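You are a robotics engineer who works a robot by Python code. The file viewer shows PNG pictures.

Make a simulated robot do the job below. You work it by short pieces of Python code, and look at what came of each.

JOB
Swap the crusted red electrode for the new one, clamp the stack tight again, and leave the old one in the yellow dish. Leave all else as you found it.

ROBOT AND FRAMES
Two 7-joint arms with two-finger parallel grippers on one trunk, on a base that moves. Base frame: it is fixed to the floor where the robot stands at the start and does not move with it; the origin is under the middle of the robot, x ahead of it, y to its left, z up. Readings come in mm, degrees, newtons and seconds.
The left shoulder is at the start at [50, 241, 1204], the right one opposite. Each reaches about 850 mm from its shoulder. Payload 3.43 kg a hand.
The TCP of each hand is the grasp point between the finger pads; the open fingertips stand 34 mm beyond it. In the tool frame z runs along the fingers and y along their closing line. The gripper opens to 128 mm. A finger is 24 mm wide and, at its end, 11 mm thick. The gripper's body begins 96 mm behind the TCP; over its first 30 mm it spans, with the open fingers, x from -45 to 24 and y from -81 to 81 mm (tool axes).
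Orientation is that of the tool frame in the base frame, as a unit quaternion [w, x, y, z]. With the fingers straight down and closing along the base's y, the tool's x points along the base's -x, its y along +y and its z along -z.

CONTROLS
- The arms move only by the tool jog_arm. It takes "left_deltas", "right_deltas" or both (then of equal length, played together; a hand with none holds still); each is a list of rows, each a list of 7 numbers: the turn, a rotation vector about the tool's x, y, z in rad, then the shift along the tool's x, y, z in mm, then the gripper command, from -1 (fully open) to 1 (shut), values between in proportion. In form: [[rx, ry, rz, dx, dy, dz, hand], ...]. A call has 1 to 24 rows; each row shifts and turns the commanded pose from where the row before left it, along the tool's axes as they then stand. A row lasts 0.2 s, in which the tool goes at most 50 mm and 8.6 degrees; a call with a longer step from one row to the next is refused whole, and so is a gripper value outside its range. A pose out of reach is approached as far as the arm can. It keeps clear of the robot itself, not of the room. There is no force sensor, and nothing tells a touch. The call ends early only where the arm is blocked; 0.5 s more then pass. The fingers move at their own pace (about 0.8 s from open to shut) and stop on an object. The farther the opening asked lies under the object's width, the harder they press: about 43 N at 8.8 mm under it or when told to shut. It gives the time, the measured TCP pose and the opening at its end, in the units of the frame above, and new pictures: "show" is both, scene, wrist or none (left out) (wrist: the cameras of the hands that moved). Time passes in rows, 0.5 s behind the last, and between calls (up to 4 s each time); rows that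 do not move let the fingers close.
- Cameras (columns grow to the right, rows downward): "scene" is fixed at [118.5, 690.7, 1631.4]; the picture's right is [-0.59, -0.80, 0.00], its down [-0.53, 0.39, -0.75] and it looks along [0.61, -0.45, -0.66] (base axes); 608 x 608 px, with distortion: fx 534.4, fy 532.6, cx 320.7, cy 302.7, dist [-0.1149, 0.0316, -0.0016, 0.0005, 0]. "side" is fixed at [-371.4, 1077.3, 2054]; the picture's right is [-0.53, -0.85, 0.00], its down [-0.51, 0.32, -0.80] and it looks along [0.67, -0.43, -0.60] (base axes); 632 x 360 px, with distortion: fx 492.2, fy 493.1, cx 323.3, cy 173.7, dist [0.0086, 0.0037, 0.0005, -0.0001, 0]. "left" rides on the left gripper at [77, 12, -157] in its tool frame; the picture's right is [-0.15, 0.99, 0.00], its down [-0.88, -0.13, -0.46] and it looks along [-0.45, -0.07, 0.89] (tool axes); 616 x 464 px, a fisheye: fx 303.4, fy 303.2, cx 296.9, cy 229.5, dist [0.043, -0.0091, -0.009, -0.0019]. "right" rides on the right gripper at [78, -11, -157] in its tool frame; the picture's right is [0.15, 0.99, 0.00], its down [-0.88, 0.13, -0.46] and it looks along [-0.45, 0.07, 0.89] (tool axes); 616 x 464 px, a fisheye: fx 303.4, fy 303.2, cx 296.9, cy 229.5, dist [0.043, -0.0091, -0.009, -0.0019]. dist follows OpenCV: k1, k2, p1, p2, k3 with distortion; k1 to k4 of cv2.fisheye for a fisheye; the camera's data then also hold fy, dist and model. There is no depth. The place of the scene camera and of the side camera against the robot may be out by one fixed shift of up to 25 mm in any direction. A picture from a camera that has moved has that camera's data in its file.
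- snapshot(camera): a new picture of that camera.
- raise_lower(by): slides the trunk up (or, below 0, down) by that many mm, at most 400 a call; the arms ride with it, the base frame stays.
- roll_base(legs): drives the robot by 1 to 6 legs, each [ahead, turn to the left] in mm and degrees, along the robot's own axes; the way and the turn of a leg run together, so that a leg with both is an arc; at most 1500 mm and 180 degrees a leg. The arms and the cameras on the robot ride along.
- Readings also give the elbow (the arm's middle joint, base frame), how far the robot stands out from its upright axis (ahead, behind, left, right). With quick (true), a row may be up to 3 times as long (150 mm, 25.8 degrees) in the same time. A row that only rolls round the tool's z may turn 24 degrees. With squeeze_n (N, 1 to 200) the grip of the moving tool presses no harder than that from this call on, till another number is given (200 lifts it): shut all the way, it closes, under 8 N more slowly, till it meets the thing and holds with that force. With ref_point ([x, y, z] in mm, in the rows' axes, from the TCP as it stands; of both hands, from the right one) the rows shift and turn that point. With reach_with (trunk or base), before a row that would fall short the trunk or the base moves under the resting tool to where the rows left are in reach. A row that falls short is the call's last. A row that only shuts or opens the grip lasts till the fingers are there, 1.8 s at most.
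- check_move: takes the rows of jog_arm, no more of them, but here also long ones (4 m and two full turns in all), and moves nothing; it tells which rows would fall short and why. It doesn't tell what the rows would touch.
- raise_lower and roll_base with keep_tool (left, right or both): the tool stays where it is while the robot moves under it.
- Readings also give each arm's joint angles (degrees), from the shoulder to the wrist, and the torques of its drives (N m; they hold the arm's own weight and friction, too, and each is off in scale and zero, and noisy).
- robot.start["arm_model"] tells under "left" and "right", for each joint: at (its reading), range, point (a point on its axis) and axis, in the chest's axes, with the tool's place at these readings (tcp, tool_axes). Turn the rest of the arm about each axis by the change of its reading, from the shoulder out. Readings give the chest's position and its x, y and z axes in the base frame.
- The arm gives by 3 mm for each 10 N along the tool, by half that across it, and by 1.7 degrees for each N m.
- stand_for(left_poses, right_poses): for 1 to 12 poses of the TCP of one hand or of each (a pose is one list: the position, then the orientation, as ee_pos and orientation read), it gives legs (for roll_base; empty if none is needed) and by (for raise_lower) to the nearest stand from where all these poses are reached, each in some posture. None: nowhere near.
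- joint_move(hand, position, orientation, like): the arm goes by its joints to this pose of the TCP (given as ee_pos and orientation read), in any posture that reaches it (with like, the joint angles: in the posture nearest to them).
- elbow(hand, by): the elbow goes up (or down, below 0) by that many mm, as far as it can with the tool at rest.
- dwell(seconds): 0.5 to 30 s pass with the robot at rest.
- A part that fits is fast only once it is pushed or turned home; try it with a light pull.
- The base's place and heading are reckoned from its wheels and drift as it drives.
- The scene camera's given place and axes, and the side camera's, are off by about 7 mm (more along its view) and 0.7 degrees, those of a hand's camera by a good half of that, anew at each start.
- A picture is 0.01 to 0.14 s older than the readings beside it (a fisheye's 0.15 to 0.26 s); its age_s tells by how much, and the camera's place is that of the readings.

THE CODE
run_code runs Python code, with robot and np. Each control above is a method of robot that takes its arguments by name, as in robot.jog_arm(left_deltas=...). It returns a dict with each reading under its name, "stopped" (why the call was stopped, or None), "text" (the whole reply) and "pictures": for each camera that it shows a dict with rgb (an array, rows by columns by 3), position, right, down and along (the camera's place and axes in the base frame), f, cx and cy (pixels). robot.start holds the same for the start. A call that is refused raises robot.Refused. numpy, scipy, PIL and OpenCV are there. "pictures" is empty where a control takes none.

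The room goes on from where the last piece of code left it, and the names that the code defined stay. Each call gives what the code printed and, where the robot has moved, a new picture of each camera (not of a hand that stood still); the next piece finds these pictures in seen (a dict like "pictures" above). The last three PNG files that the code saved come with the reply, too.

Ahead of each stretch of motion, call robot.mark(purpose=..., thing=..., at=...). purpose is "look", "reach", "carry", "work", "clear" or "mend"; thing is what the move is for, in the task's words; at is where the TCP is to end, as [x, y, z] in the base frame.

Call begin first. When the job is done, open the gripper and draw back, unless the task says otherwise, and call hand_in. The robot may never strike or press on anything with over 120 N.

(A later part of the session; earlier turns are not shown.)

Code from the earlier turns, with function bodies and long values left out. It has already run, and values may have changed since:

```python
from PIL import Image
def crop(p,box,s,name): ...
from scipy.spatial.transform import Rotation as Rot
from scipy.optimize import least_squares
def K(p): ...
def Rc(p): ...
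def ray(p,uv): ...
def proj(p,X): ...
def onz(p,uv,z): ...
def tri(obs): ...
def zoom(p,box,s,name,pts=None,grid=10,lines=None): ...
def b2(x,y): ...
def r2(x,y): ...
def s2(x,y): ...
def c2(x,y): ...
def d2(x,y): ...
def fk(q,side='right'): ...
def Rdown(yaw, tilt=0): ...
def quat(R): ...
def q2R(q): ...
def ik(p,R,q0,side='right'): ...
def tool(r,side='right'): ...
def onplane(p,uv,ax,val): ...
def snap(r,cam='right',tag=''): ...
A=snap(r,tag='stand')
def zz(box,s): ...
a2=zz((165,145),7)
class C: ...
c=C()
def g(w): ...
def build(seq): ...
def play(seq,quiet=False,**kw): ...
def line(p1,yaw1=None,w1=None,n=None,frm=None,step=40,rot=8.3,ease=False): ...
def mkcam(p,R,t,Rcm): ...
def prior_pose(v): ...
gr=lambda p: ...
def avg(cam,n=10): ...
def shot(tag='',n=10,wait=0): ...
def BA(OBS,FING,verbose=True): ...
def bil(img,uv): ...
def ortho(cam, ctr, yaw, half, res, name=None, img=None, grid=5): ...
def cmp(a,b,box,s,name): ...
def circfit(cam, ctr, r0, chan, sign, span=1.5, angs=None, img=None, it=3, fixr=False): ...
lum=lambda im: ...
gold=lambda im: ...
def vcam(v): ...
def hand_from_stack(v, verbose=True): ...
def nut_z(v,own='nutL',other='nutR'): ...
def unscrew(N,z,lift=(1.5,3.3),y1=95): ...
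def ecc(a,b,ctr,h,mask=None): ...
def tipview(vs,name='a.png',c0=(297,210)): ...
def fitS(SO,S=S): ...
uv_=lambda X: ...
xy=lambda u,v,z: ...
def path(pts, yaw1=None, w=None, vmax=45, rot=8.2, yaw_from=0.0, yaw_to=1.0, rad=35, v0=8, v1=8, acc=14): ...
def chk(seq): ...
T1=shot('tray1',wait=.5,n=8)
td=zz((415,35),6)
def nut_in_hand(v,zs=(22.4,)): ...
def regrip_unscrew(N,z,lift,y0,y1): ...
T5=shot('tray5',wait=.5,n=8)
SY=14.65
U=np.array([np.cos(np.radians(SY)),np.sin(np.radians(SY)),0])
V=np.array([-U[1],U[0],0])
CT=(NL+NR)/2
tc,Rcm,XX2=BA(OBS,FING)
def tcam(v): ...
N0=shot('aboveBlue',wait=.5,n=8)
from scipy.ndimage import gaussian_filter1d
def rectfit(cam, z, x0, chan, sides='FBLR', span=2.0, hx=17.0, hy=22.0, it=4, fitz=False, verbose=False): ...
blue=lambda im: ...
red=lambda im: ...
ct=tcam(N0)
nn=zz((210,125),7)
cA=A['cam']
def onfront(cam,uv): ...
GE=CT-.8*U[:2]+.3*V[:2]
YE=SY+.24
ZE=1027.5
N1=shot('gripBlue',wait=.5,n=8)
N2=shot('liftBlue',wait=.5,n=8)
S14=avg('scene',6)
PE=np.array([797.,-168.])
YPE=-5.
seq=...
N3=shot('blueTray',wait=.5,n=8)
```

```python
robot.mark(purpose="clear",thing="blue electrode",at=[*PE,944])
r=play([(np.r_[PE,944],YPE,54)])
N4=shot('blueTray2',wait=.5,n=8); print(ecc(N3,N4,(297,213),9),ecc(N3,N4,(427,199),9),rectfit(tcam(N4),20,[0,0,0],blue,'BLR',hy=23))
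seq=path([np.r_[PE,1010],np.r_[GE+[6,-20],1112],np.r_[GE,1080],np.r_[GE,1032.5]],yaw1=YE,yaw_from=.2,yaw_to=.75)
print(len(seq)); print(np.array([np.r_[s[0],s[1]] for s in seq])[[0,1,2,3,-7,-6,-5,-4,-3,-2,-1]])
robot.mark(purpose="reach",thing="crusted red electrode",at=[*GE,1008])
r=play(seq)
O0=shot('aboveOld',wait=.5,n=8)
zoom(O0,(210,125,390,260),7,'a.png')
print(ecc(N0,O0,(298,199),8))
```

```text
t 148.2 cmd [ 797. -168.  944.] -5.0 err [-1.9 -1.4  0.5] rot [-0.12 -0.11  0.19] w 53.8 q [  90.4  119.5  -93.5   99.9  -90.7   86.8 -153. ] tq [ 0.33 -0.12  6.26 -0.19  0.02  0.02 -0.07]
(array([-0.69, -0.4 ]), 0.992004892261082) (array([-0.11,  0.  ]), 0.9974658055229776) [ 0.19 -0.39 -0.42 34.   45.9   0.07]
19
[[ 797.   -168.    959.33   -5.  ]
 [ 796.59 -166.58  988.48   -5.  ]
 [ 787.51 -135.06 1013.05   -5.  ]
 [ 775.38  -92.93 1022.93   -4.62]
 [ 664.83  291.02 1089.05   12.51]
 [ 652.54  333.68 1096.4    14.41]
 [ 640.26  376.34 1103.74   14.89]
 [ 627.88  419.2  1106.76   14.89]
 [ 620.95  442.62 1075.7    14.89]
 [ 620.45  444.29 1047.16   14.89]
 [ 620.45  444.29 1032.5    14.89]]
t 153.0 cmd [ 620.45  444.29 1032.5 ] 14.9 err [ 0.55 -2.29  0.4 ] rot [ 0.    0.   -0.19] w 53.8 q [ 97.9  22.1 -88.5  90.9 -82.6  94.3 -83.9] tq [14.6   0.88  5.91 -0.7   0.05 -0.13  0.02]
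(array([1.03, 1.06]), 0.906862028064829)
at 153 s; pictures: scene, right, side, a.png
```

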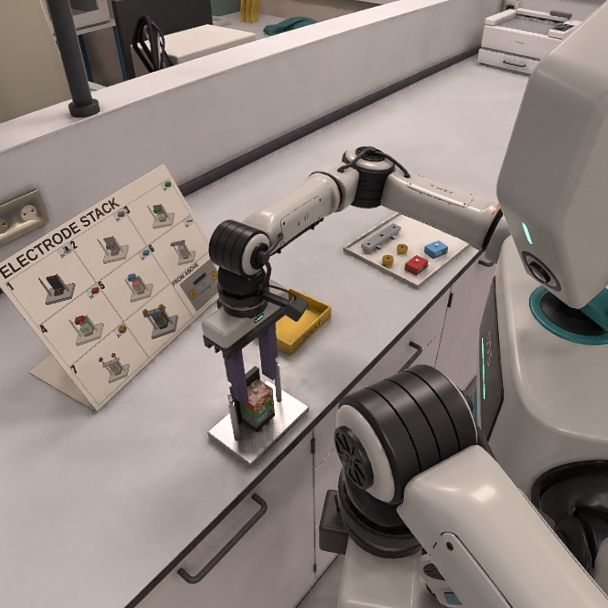

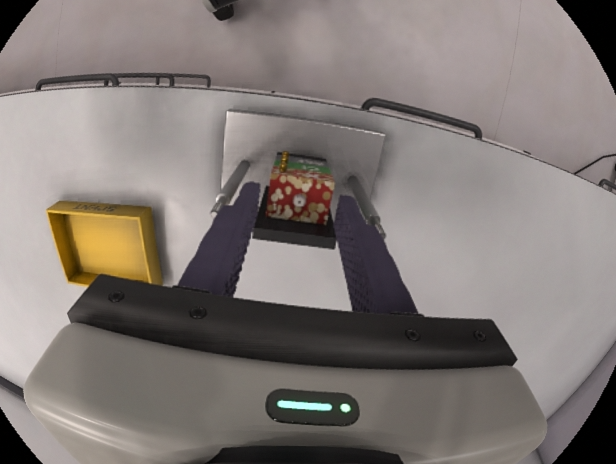

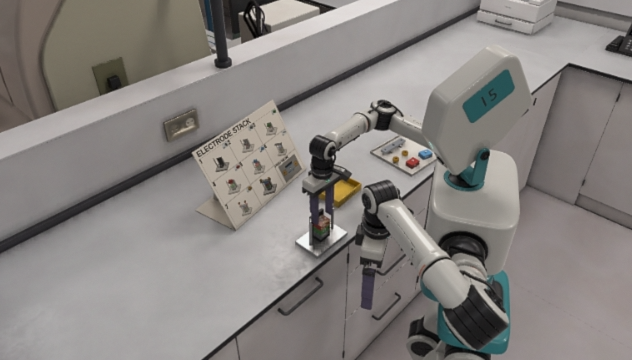

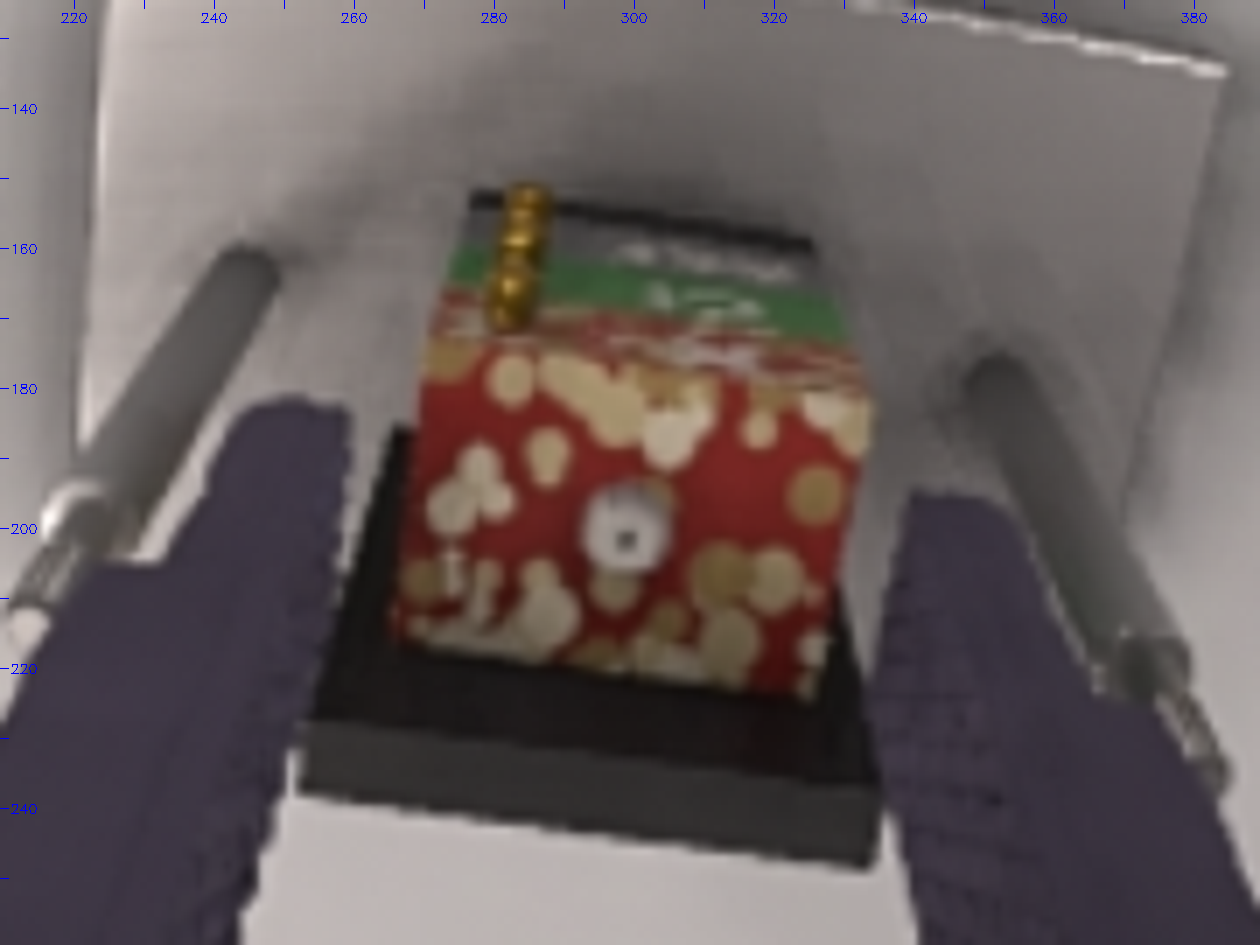

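```python
print(onplane(tcam(O0),nn(627,538),2,40))
GO=GE+.5*V[:2]; ZO=1008.
robot.mark(purpose="reach",thing="crusted red electrode",at=[*GO,ZO])
r=play([(np.r_[GO,z],YE,54) for z in (1020.5,1011.5,ZO)]+[(np.r_[GO,ZO],YE,0)])
O1=shot('gripOld',wait=.5,n=8); print(c.r['right_joint torques'])
robot.mark(purpose="carry",thing="crusted red electrode",at=[797,258,944])
r=play([(np.r_[GO,ZO+dz],YE,0) for dz in (3,8,15)])
O2=shot('liftOld',wait=.5,n=8); print(c.r['right_joint torques'])
cmp(O1,O2,(240,125,360,255),4,'a.png')
S15=avg('scene',6); zoom(S15,(195,330,325,475),7,'c.png')
```

```text
[-0.19  1.16 40.  ]
t 155.4 cmd [ 620.32  444.77 1008.  ] 14.9 err [-0.82 -0.87 -1.2 ] rot [ 0.11  0.01 -0.19] w 44.9 q [ 95.5  22.1 -89.9  91.4 -84.8  92.  -83.7] tq [15.32  0.    6.19 -0.89  0.08 -0.02 -0.08]
[15.41, -0.2, 6.31, -0.34, 0.08, 0.04, -0.02]
t 157.0 cmd [ 620.32  444.77 1023.  ] 14.9 err [-0.32 -0.87 -1.3 ] rot [ 0.11  0.01 -0.19] w 44.9 q [ 96.8  22.1 -89.   91.  -83.6  93.3 -83.8] tq [15.45 -0.6   6.24 -1.07  0.12  0.08  0.  ]
[15.2, -0.13, 6.3, -0.82, 0.08, 0.02, -0.04]
at 157 s; pictures: scene, right, side, a.png, c.png
```

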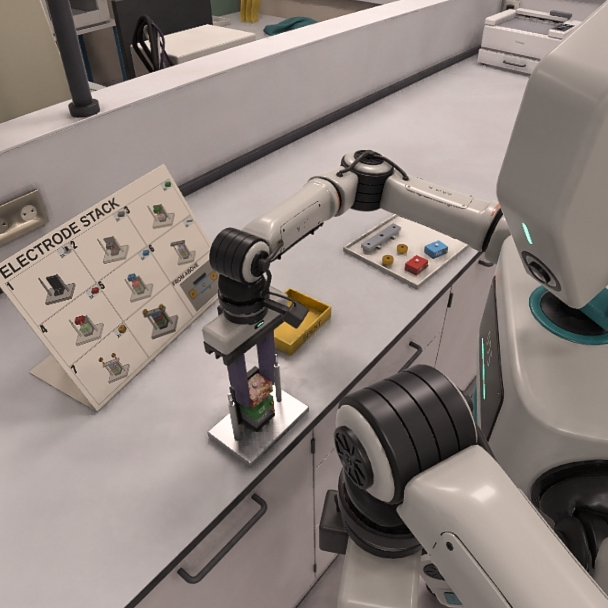

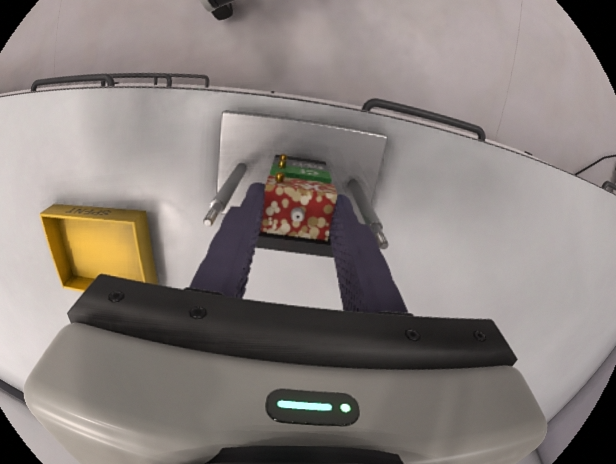

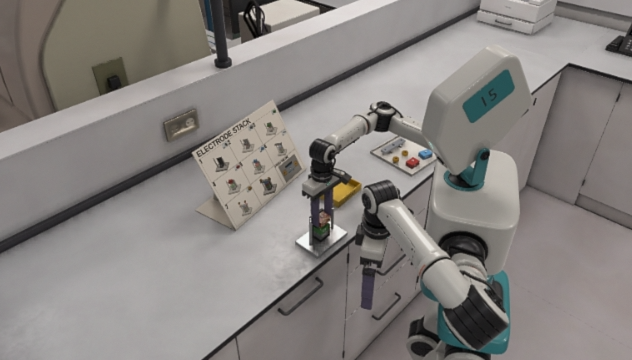

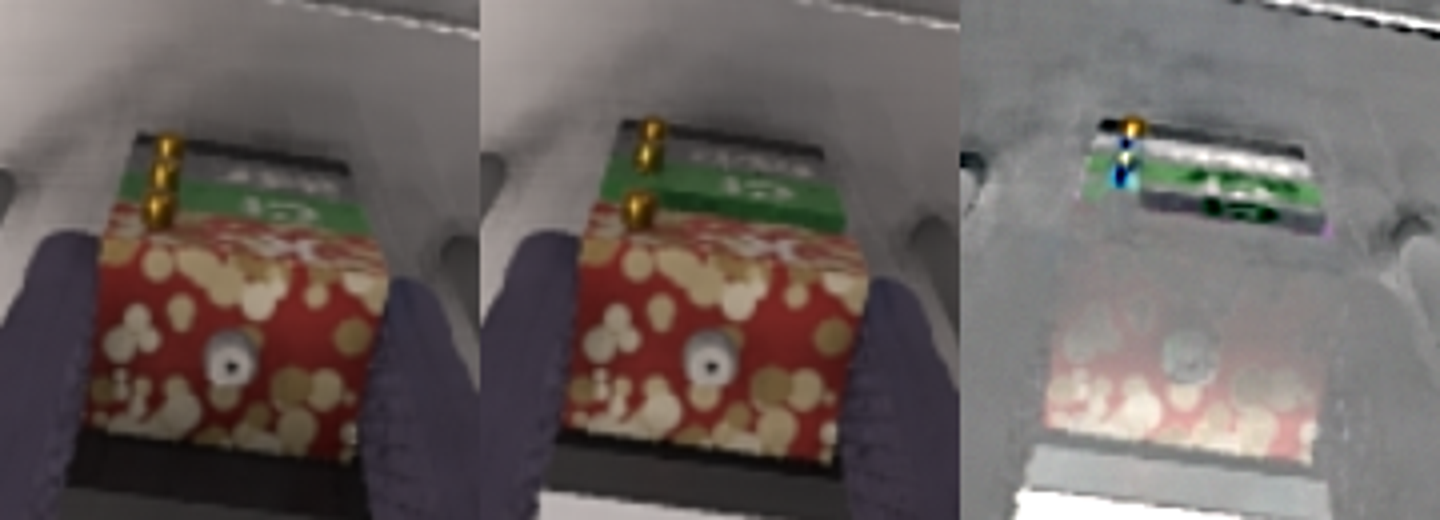

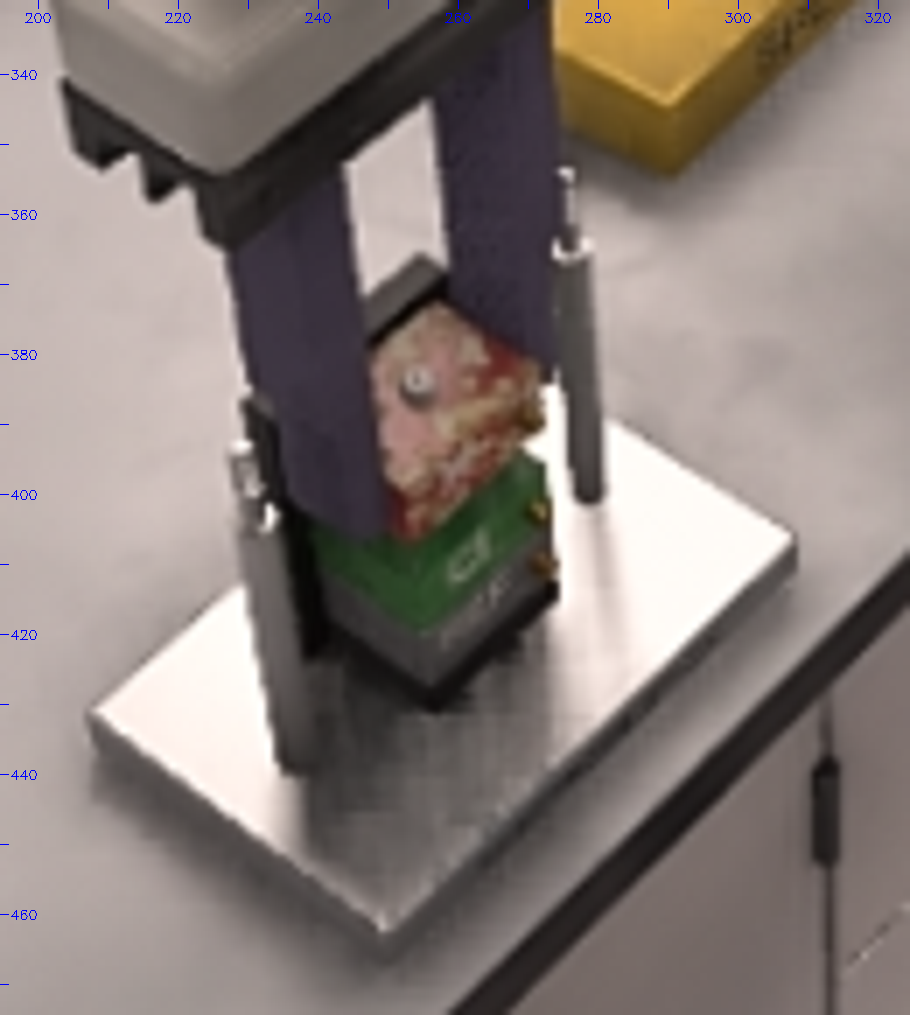

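```python
DC=(XX2['dFR']+XX2['dFL']+XX2['dBL']+XX2['dBR'])[:2]/4
inner=XX2['dBL'][:2]+(DC-XX2['dBL'][:2])/np.linalg.norm(DC-XX2['dBL'][:2])*4.2
d=ray(T1['cam'],td(812,583)); p=T1['cam']['position']; tpar=((inner-p[:2])@d[:2])/(d[:2]@d[:2]); print('dish floor',p+d*tpar)
PD=DC+[.8,.5]
seq=path([np.r_[GO,1105],np.r_[PD+[-12,13],1065],np.r_[PD,1000],np.r_[PD,944]],yaw1=18.3,v1=3,acc=12,vmax=40,yaw_from=.3,yaw_to=.8,rad=28)
print(len(seq)); print(np.array([np.r_[s[0],s[1]] for s in seq]))
```

```text
dish floor [824.99 337.65 903.45]
14
[[ 620.32  444.77 1035.93   14.89]
 [ 620.32  444.77 1059.43   14.89]
 [ 624.6   440.31 1091.52   14.89]
 [ 649.62  414.21 1097.47   14.89]
 [ 675.28  387.45 1091.74   15.28]
 [ 700.9   360.73 1085.56   15.77]
 [ 726.51  334.01 1079.37   16.25]
 [ 752.13  307.3  1073.19   16.74]
 [ 777.26  281.07 1064.56   17.23]
 [ 791.66  265.84 1034.75   17.72]
 [ 796.95  260.11  998.65   18.2 ]
 [ 798.08  258.89  969.92   18.3 ]
 [ 798.08  258.89  951.68   18.3 ]
 [ 798.08  258.89  944.     18.3 ]]
at 157 s; pictures: none, as the robot has not moved
```

```python
robot.mark(purpose="carry",thing="crusted red electrode",at=[*PD,944])
r=play(seq)
O3=shot('dish',wait=.5,n=6); print(c.r['right_joint torques'])
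robot.mark(purpose="clear",thing="crusted red electrode",at=[*PD,943.5])
r=play([(np.r_[PD,943.5],18.3,0),(np.r_[PD,943.5],18.3,56)])
O4=shot('dish2',wait=.5,n=6); print(ecc(O3,O4,(297,213),14))
S16=avg('scene',6); zoom(S16,(195,280,345,475),6,'c.png')
print(rectfit(dict(T5['cam'],f32=T5['f32']),923.8,[778.7,-85.3,10.8],red,'FBLR',hy=23))
cN=vcam(N4); print(rectfit(cN,923.8,[778.7,-85.3,10.8],red,'FL',hy=23), onz(cN,(427.3,199.6),929))
```

```text
t 160.6 cmd [798.08 258.89 944.  ] 18.3 err [-0.08 -0.09 -0.9 ] rot [ 0.    0.   -0.35] w 44.9 q [  88.1   58.2  -91.5   96.8  -91.3   87.  -117.7] tq [12.25  0.86  6.01  0.18 -0.07 -0.02 -0.06]
[12.72, 0.54, 6.21, 0.11, 0.12, 0.06, -0.09]
t 162.0 cmd [798.08 258.89 943.5 ] 18.3 err [-0.28 -1.89 -0.7 ] rot [ 0.    0.   -0.35] w 56.1 q [  87.9   58.3  -91.6   96.8  -91.4   86.8 -117.7] tq [12.76 -0.14  6.39 -0.23  0.08 -0.01 -0.06]
(array([-0.01,  0.62]), 0.9925922472393851)
[778.48 -85.16  10.42  33.65  45.64   0.07]
[778.86 -84.71  10.63  34.    46.     0.09] [778.77 -84.08 929.  ]
at 163 s; pictures: scene, right, side, c.png
```

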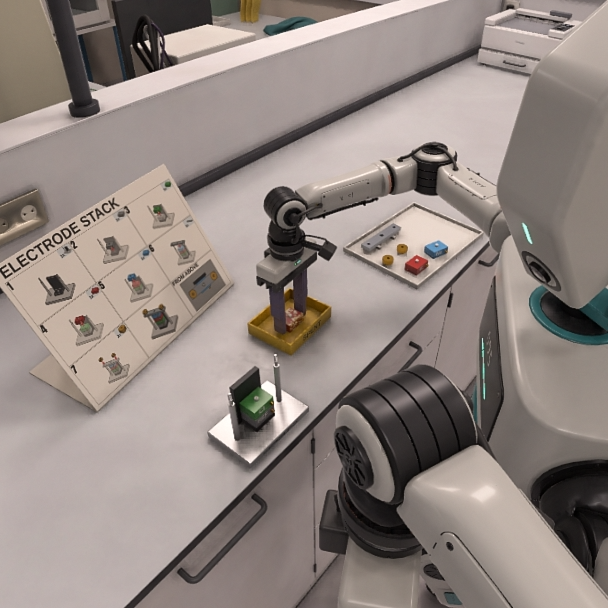

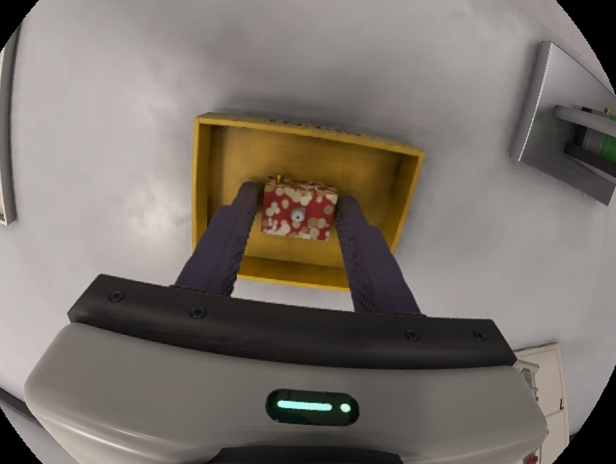

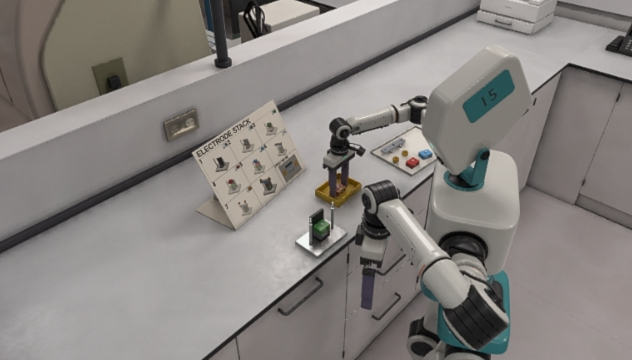

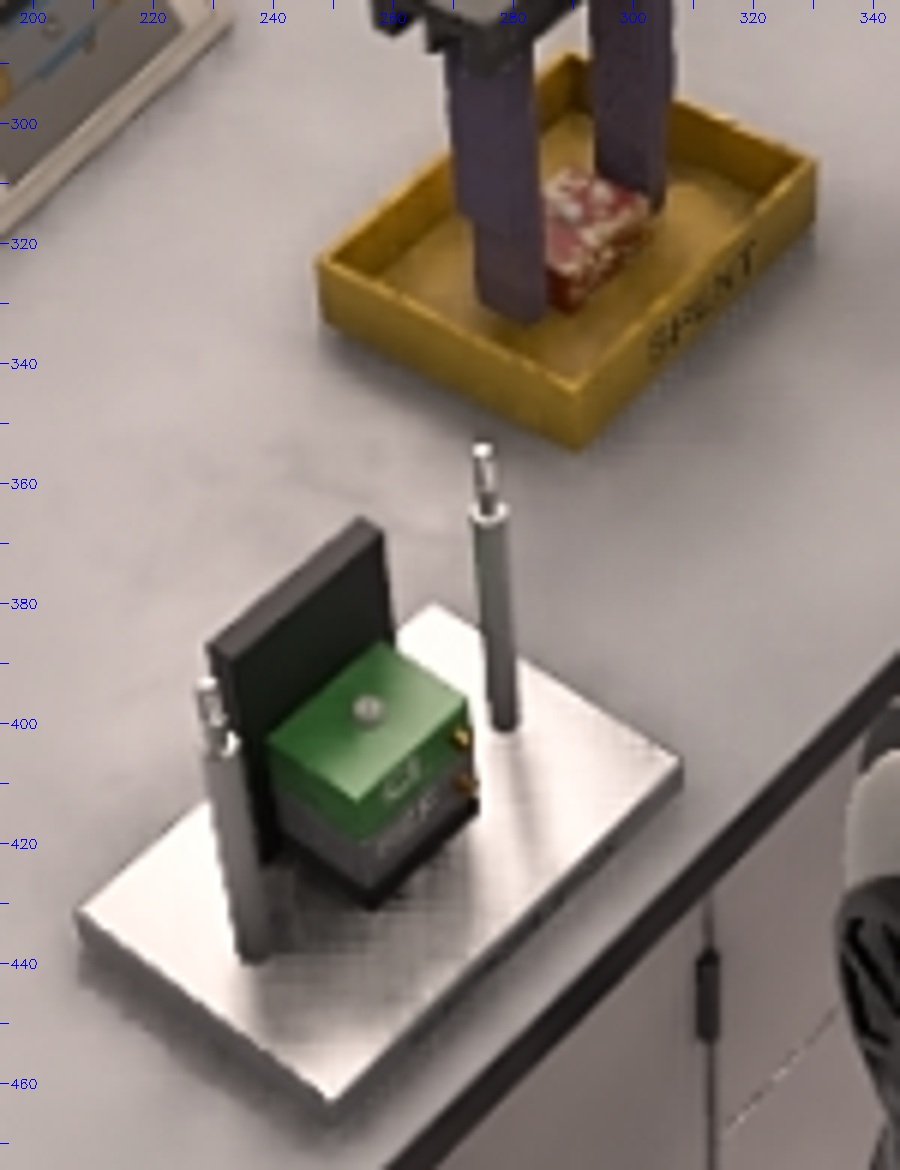

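```python
PN=np.array([779.6,-84.2]); YN=10.5
seq=path([np.r_[PD,1015],np.r_[PN+[1,12],1012],np.r_[PN,985],np.r_[PN,968.5]],yaw1=YN,yaw_from=.2,yaw_to=.8,rad=28)
print(len(seq)); print(np.array([np.r_[s[0],s[1]] for s in seq]))
robot.mark(purpose="reach",thing="new red electrode",at=[*PN,944])
r=play(seq)
W0=shot('aboveNew',wait=.5,n=8)
zoom(W0,(210,125,390,260),7,'a.png')
for z in (44,45,46): print(rectfit(tcam(W0),z,[0,0,0],red,'BLR',hy=23))
print('blue ref',rectfit(tcam(N0),45,[0,0,0],blue,'BLR',hy=23))
```

```text
12
[[ 798.08  258.89  958.21   18.3 ]
 [ 798.08  258.89  986.32   18.3 ]
 [ 796.67  232.11 1012.09   17.65]
 [ 794.35  188.3  1014.36   16.57]
 [ 792.03  144.34 1013.96   15.48]
 [ 789.71  100.38 1013.56   14.4 ]
 [ 787.39   56.41 1013.17   13.32]
 [ 785.07   12.45 1012.77   12.23]
 [ 782.75  -31.51 1012.37   11.15]
 [ 780.58  -71.2  1006.79   10.5 ]
 [ 779.65  -83.65  982.8    10.5 ]
 [ 779.6   -84.2   968.5    10.5 ]]
t 165.3 cmd [779.6 -84.2 968.5] 10.5 err [ 0.3 -1.  -1.4] rot [ 0.01 -0.11 -0.06] w 56.1 q [  94.6  115.3  -91.9  112.1  -91.1   92.7 -152. ] tq [ 1.35 -0.3   6.1   0.58  0.03  0.02 -0.01]
[ 1.69  0.22 -0.12 34.   45.72  0.09]
[ 1.23  0.27 -0.09 34.   45.94  0.08]
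[ 0.77  0.33 -0.1  34.   46.16  0.08]
blue ref [ 0.62  0.3  -0.27 34.   46.23  0.1 ]
at 166 s; pictures: scene, right, side, a.png
```

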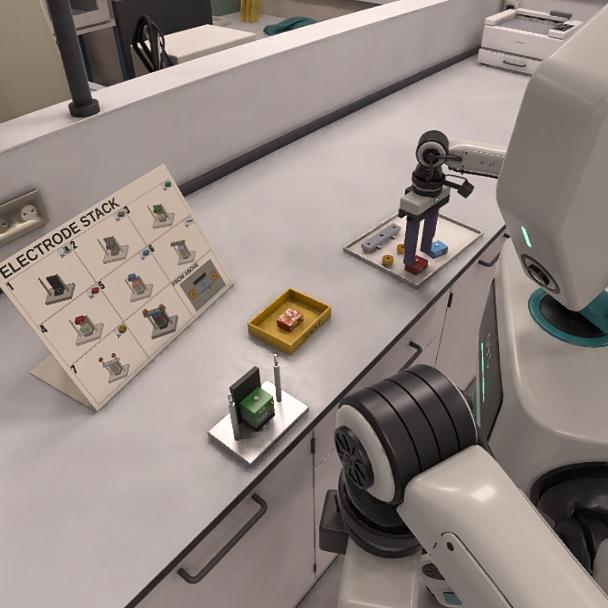

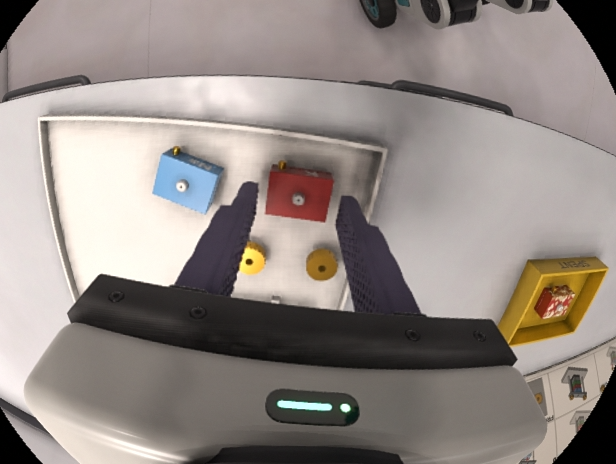

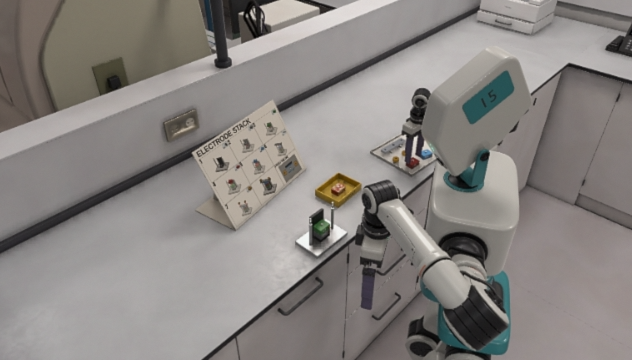

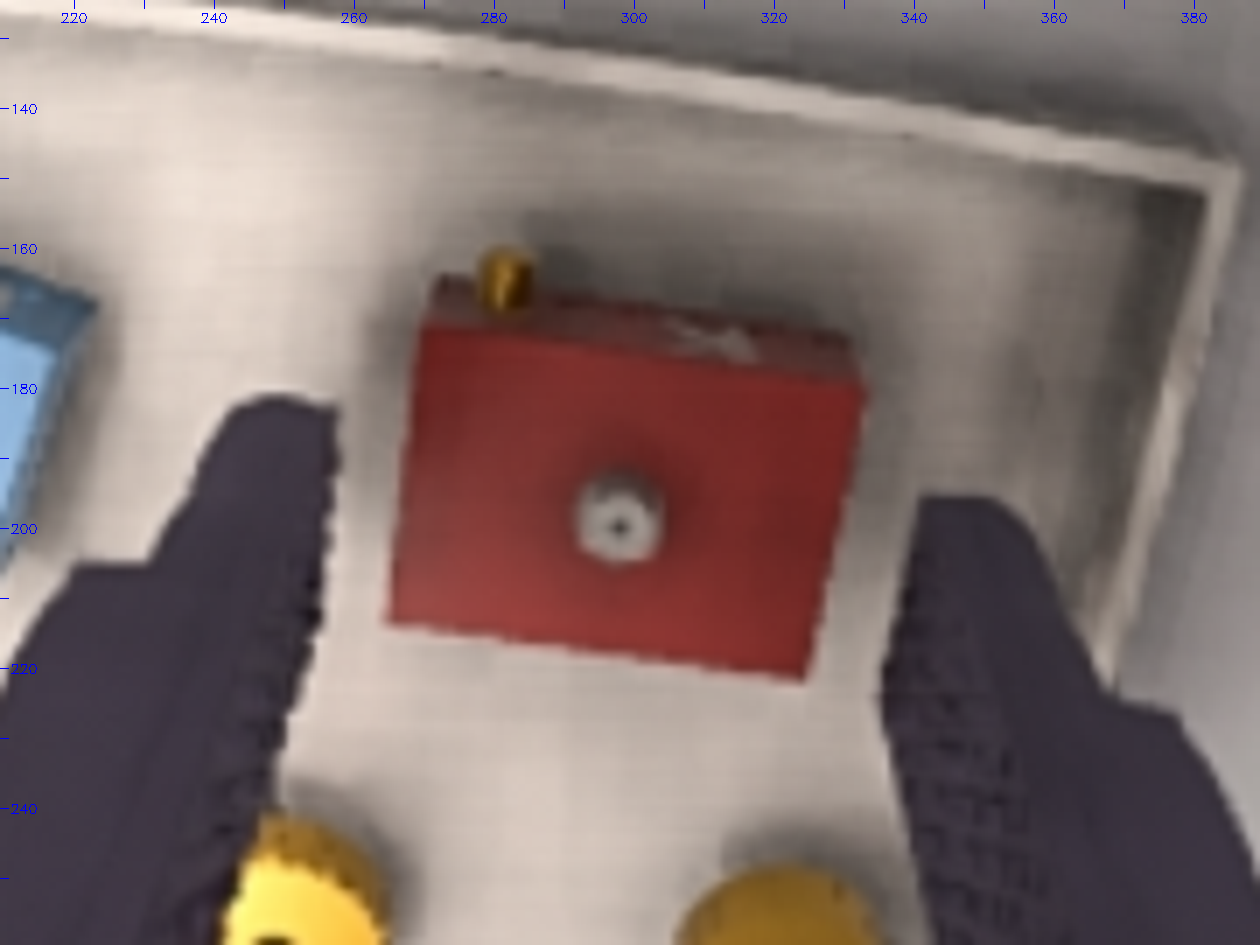

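```python
un=np.array([np.cos(np.radians(YN)),np.sin(np.radians(YN))]); vn=np.array([-un[1],un[0]])
GN=PN-1.0*un+.25*vn
robot.mark(purpose="reach",thing="new red electrode",at=[*GN,944])
r=play([(np.r_[GN,z],YN+.1,56) for z in (956.5,947.5,944)]+[(np.r_[GN,944],YN+.1,0)])
W1=shot('gripNew',wait=.5,n=8); print(rectfit(tcam(W1),20,[0,0,0],red,'BLR',hy=23),ecc(N1,W1,(297,213),7),ecc(O1,W1,(297,213),6))
HV=GO-2.0*U[:2]
seq=path([np.r_[GN,1015],np.r_[HV+[6,-20],1118],np.r_[HV,1085],np.r_[HV,1023]],yaw1=YE,w=0,yaw_from=.2,yaw_to=.7,vmax=42,v1=5,acc=11)
print(len(seq)); print(np.array([np.r_[s[0],s[1]] for s in seq])[[0,1,2,3,-8,-7,-6,-5,-4,-3,-2,-1]])
```

```text
t 167.8 cmd [778.57 -84.14 944.  ] 10.6 err [-0.87  0.14 -0.2 ] rot [-0.09 -0.24 -0.16] w 45.2 q [  93.1  115.6  -95.5  112.5  -92.4   87.8 -151.8] tq [ 1.59 -0.83  6.08  0.21  0.1   0.02 -0.05]
[-0.21  0.08 -0.01 34.   45.81  0.06] (array([-0.05,  1.39]), 0.9549516854483427) (array([0.02, 0.71]), 0.9218328163148787)
20
[[ 778.57  -84.14  957.03   10.6 ]
 [ 778.57  -84.14  980.25   10.6 ]
 [ 774.32  -70.1  1008.56   10.6 ]
 [ 763.64  -34.92 1024.37   10.6 ]
 [ 660.01  306.82 1094.21   14.46]
 [ 648.49  344.81 1101.9    14.89]
 [ 636.97  382.79 1109.6    14.89]
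 [ 625.37  421.07 1111.94   14.89]
 [ 619.08  441.95 1082.02   14.89]
 [ 618.39  444.27 1052.26   14.89]
 [ 618.39  444.27 1032.54   14.89]
 [ 618.39  444.27 1023.     14.89]]
at 168 s; pictures: scene, right, side
```

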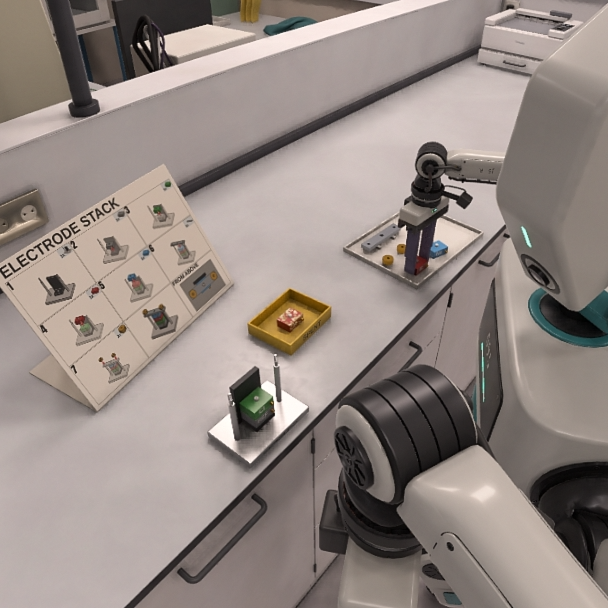

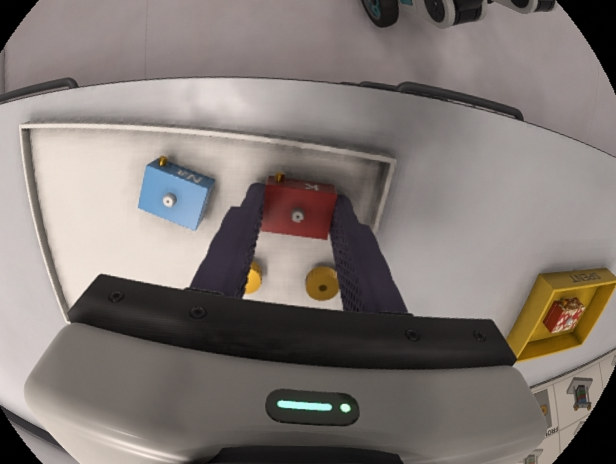

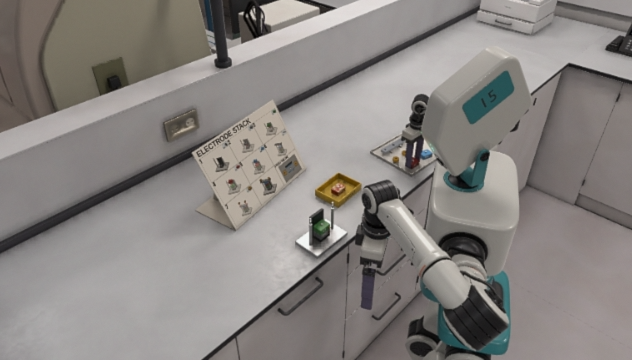

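```python
HV=GO-2.5*U[:2]
seq=path([np.r_[GN,1015],np.r_[HV+[6,-20],1118],np.r_[HV,1085],np.r_[HV,1030]],yaw1=YE,w=0,yaw_from=.2,yaw_to=.7,vmax=42,v1=7,acc=10)
seq+=[(np.r_[GO-.8*U[:2],1023],YE,0)]
robot.mark(purpose="carry",thing="new red electrode",at=[*GO,ZO])
r=play(seq)
W2=shot('hoverNew',wait=.5,n=8); print(c.r['right_joint torques'])
cmp(O2,W2,(200,100,400,260),3,'a.png')
for n,ctr_,h in [('plateL',(222,113),7),('plateR',(385,138),7),('base corner',(325,163),6),('pins',(283,161),6),('studR',(208,221),7),('wall',(330,253),5),('nip',(297,214),6)]:
    try: print(n,ecc(O2,W2,ctr_,h))
    except Exception as e: print(n,'fail')
print(rectfit(tcam(W2),20,[0,0,0],red,'BLR',hy=23))
```

```text
t 173.0 cmd [ 619.55  444.57 1023.  ] 14.9 err [-0.35 -1.07 -0.3 ] rot [-0.1  -0.13 -0.19] w 45.2 q [ 98.7  21.9 -91.5  91.2 -81.9  91.8 -83.9] tq [14.95  0.08  6.04 -0.56  0.05 -0.04 -0.04]
[15.33, 0.58, 6.32, -1.18, 0.13, 0.04, -0.02]
plateL (array([1.9 , 1.08]), 0.9944757305530001)
plateR (array([0.93, 1.48]), 0.978796619967788)
base corner (array([1.43, 1.07]), 0.9954292054984771)
pins fail
studR (array([2.27, 1.14]), 0.9938795810111513)
wall (array([-0.15,  0.64]), 0.9952937752988746)
nip (array([-0.19, -0.03]), 0.9868764231885365)
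[-0.58  0.1  -0.08 34.   45.72  0.09]
at 173 s; pictures: scene, right, side, a.png
```

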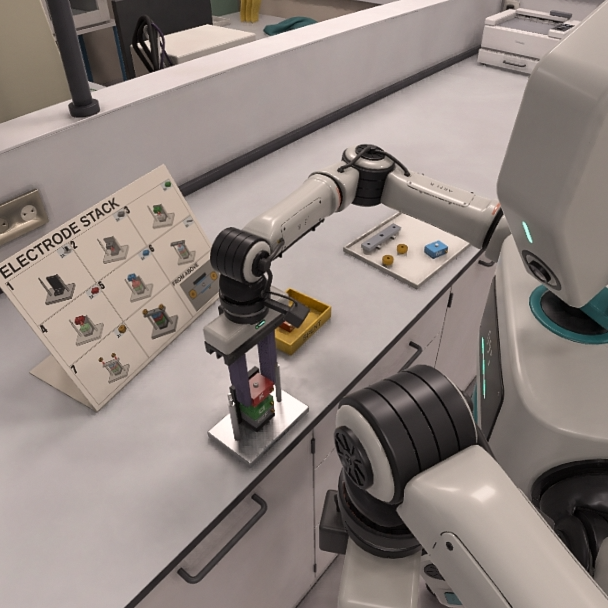

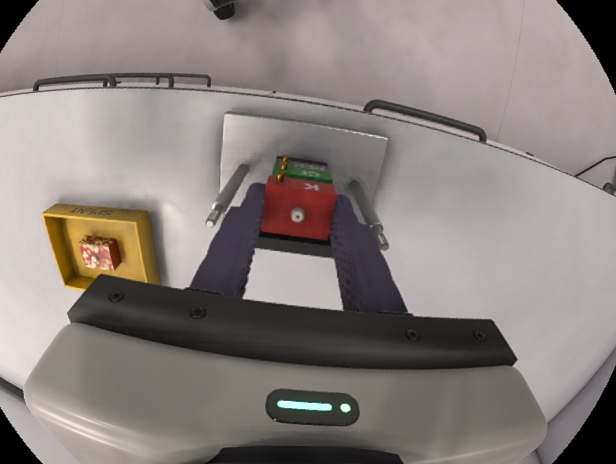

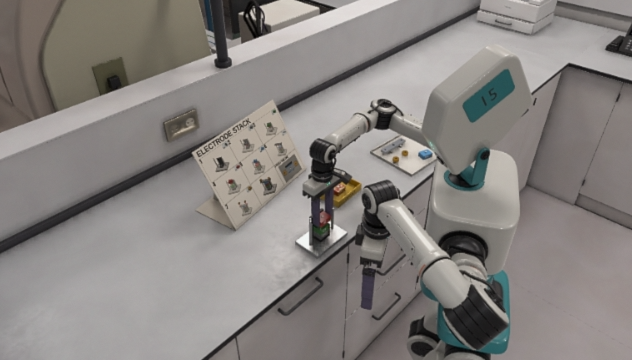

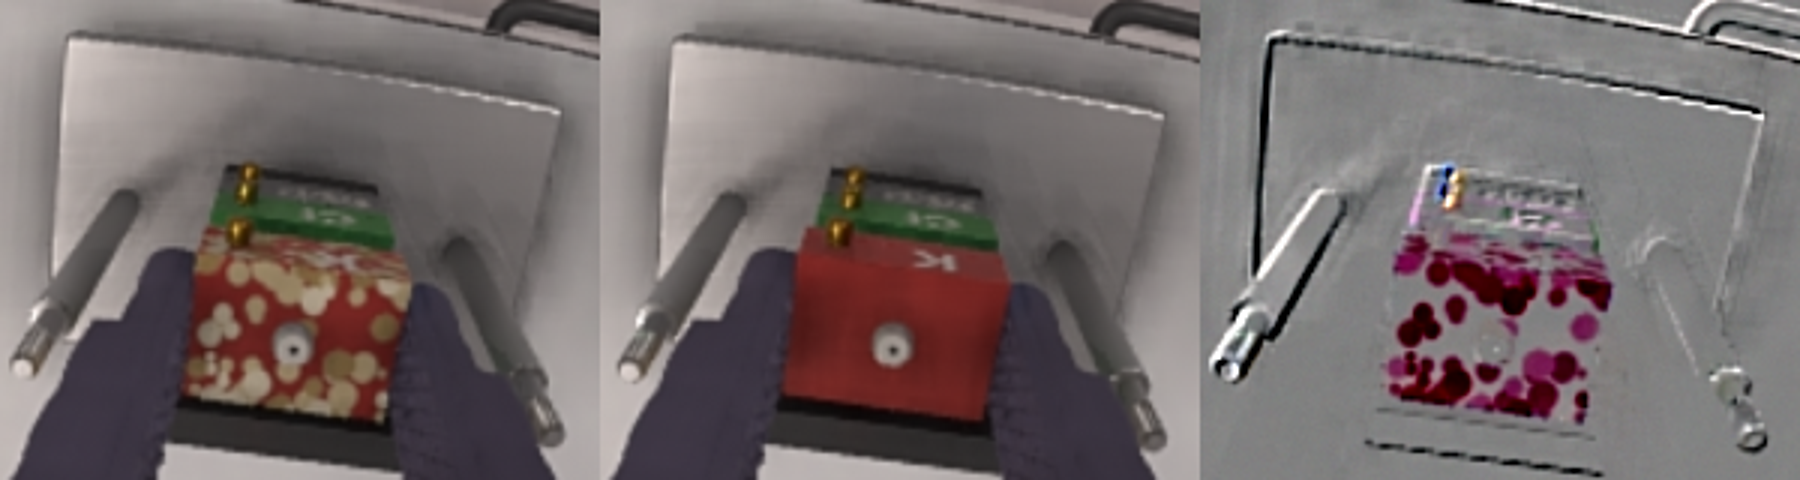

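```python
ST={'plFL':XX2['plFL'],'plFR':XX2['plFR'],'studL':np.r_[XX2['nutL'][:2],1030.5],'studR':np.r_[XX2['nutR'][:2],1030.5],'wallL':XX2['wallL'],'wallR':XX2['wallR'],
    'baseFL':XX2['hole']*[1,1,0]-17*U+23*V+[0,0,921],'baseFR':XX2['hole']*[1,1,0]-17*U-23*V+[0,0,921],'plBL':XX2['plBL'],'plBR':XX2['plBR'],
    'postL':np.r_[XX2['nutL'][:2],919],'postR':np.r_[XX2['nutR'][:2],919]}
def relpose(a,b,names,h=6,ref=(0,0,40),pts=None,verbose=True):
    # hand pose in picture b against picture a, from fixed points; returns shift (u,v,z) of the tool point ref, and turn
    ca=vcam(a); obs=[]; pts=ST if pts is None else pts
    for n in names:
        uv=proj(ca,pts[n])[0]
        try: d,cc=ecc(a,b,uv,h)
        except Exception: continue
        if cc>.93: obs.append((n,pts[n],uv+d,d))
    p0=ca['pp']+ca['RR']@np.array(ref)
    def f(x):
        R=Rot.from_rotvec(np.radians(x[3:])).as_matrix()@ca['RR']; cb=mkcam(p0+x[:3]-R@np.array(ref),R,tc,Rcm)
        return np.r_[np.concatenate([(proj(cb,X)[0]-uv)/.25 for _,X,uv,_ in obs]),x[3:]/.25]
    s=least_squares(f,np.zeros(6),loss='soft_l1')
    if verbose: print([(o[0],o[3].round(1).tolist()) for o in obs]); print('res',(s.fun[:-3]*.25).round(1))
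    return uv_(s.x[:3]),s.x[3:]
print(relpose(O2,W2,['plFL','plFR','studL','studR','wallL','wallR','baseFL','postL','postR']))
```

```text
[('plFL', [0.9, 1.6]), ('plFR', [1.9, 1.1]), ('studL', [0.6, 1.3]), ('studR', [2.3, 1.1]), ('wallL', [0.0, 0.6]), ('wallR', [-0.1, 0.4]), ('baseFL', [1.4, 1.0]), ('postL', [1.4, 1.3]), ('postR', [1.9, 0.8])]
res [ 0.1 -0.1  0.2 -0.  -0.2 -0.  -0.1 -0.2  0.8  0.2  1.6  0.3 -0.1  0.1 -0.3 -0.2 -0.2 -0. ]
(array([-1.21, -1.16,  1.24]), array([-0.24, -0.15,  0.11]))
at 173 s; pictures: none, as the robot has not moved
```

```python
GP=GO+.1*U[:2]+1.15*V[:2]
robot.mark(purpose="carry",thing="new red electrode",at=[*GP,1006])
r=play([(np.r_[GP,z],YE-.1,0) for z in (1018,1014,1011,1008,1005.5)])
W3=shot('seatNew',wait=.5,n=8); print(c.r['right_joint torques'])
cmp(O1,W3,(200,100,400,260),3,'a.png')
print(relpose(O1,W3,['plFL','plFR','studL','studR','baseFL','postL','postR']),ecc(W2,W3,(297,214),8))
S17=avg('scene',8); cmp(S14,S17,(225,375,290,440),8,'c.png')
```

```text
t 174.6 cmd [ 620.13  445.91 1005.5 ] 14.8 err [ 0.37 -0.51  2.9 ] rot [ 0.03 -0.23 -0.09] w 45.2 q [ 97.2  21.7 -92.4  90.9 -83.5  90.4 -84. ] tq [12.92  0.21  5.08 -0.05  0.08 -0.2  -0.04]
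[13.45, 0.03, 5.09, -0.68, 0.12, -0.09, -0.07]
[('plFL', [-0.6, -0.8]), ('plFR', [-0.3, -1.1]), ('studL', [-1.4, -0.7]), ('studR', [-1.8, -1.5]), ('baseFL', [-0.9, -0.8]), ('postL', [-0.5, -0.7]), ('postR', [-0.6, -1.3])]
res [ 0.2  0.1 -0.3 -0.  -0.1 -0.   0.1 -0.   0.3 -0.1 -0.1 -0.1 -0.1  0.3]
(array([0.65, 0.85, 0.04]), array([-0.14, -0.14,  0.11])) (array([ 0.07, -0.45]), 0.9853827269241422)
at 175 s; pictures: scene, right, side, a.png, c.png
```

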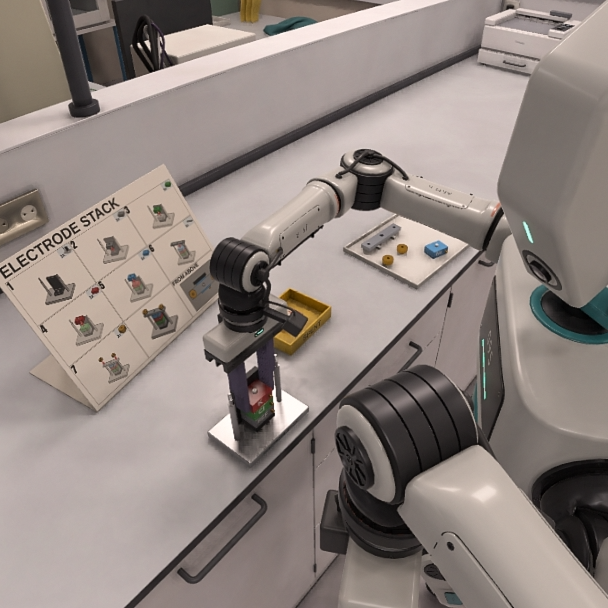

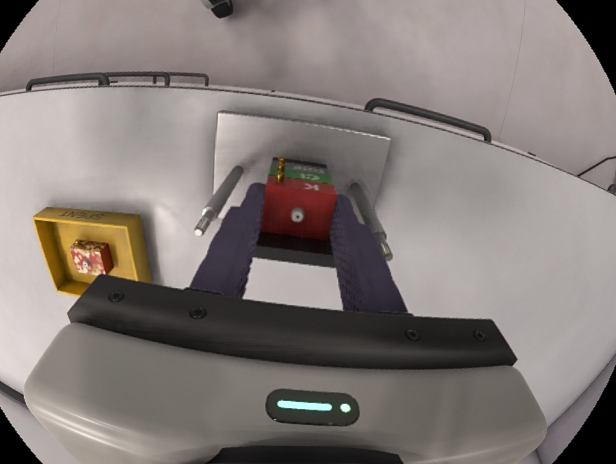

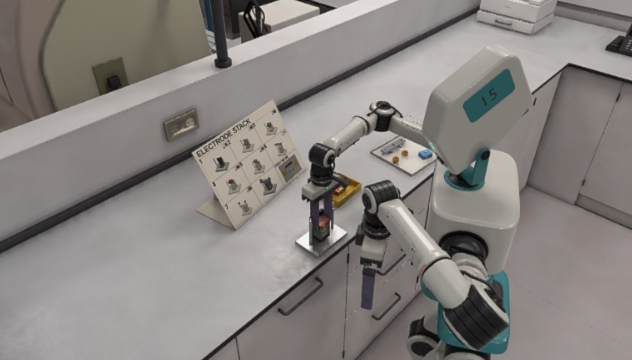

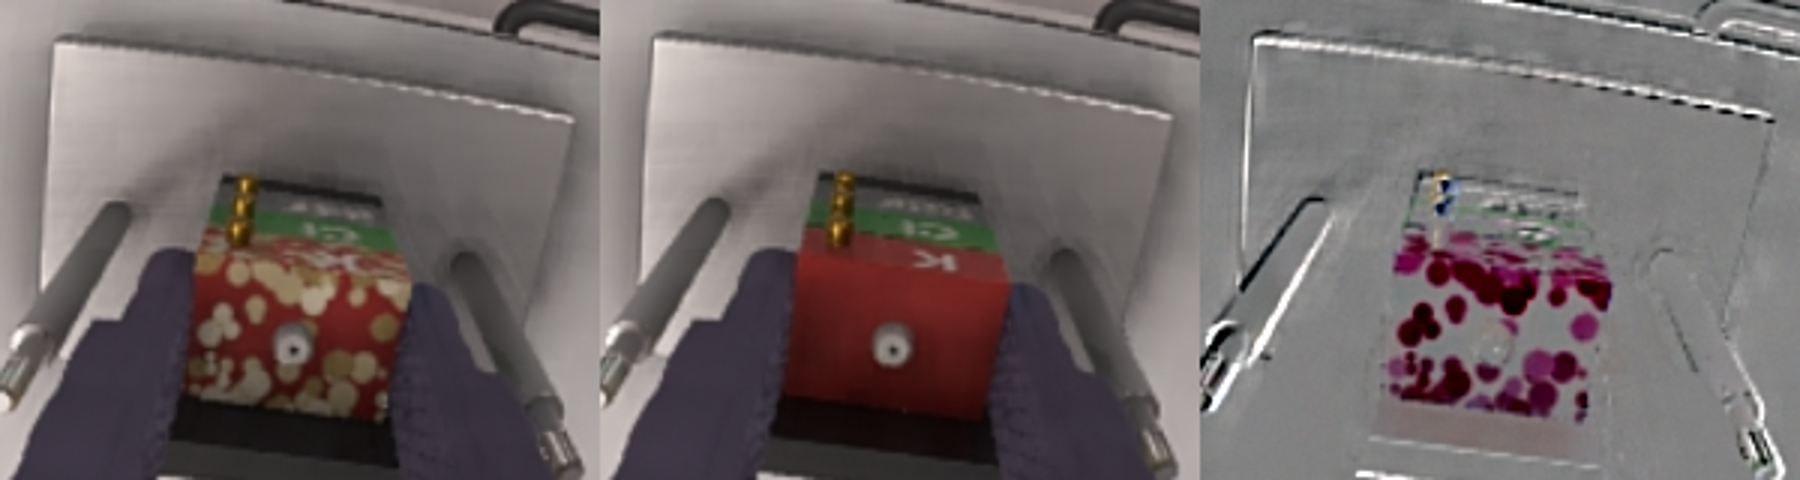

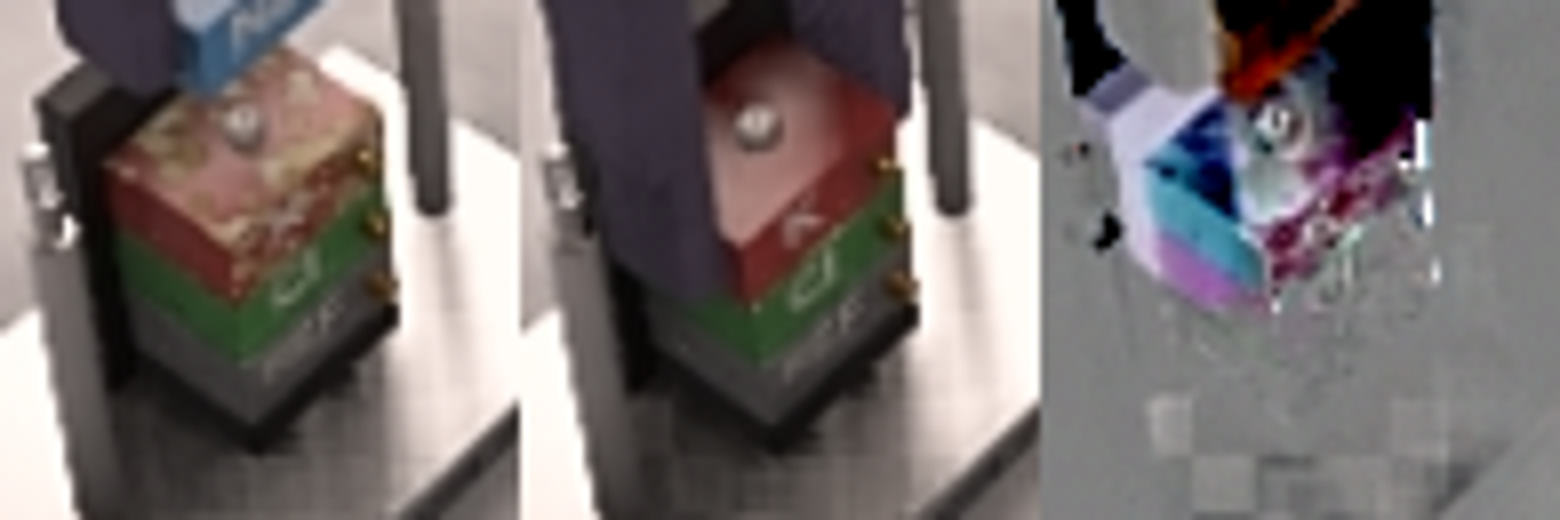

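```python
a_=O1['rgb'][145:245,255:345]; b_=W3['rgb'][145:245,255:345]
Image.fromarray(np.hstack([a_,b_])).resize((1440,800),Image.BICUBIC).save('a.png')
for n,ctr_,h in [('green label',(310,174),4),('grey pin',(282,162),3),('green pin',(281,169),3),('base cornerL',(327,165),4),('base cornerR',(273,160),4)]:
    try: print(n,ecc(O1,W3,ctr_,h))
    except Exception: print(n,'fail')
```

```text
green label fail
grey pin (array([-0.63, -1.41]), 0.7585858766262936)
green pin (array([-0.31, -2.28]), 0.9437551175615088)
base cornerL (array([-0.98, -0.97]), 0.9968830938849359)
base cornerR (array([-0.86, -1.  ]), 0.9963591421928036)
at 175 s; pictures: a.png
```

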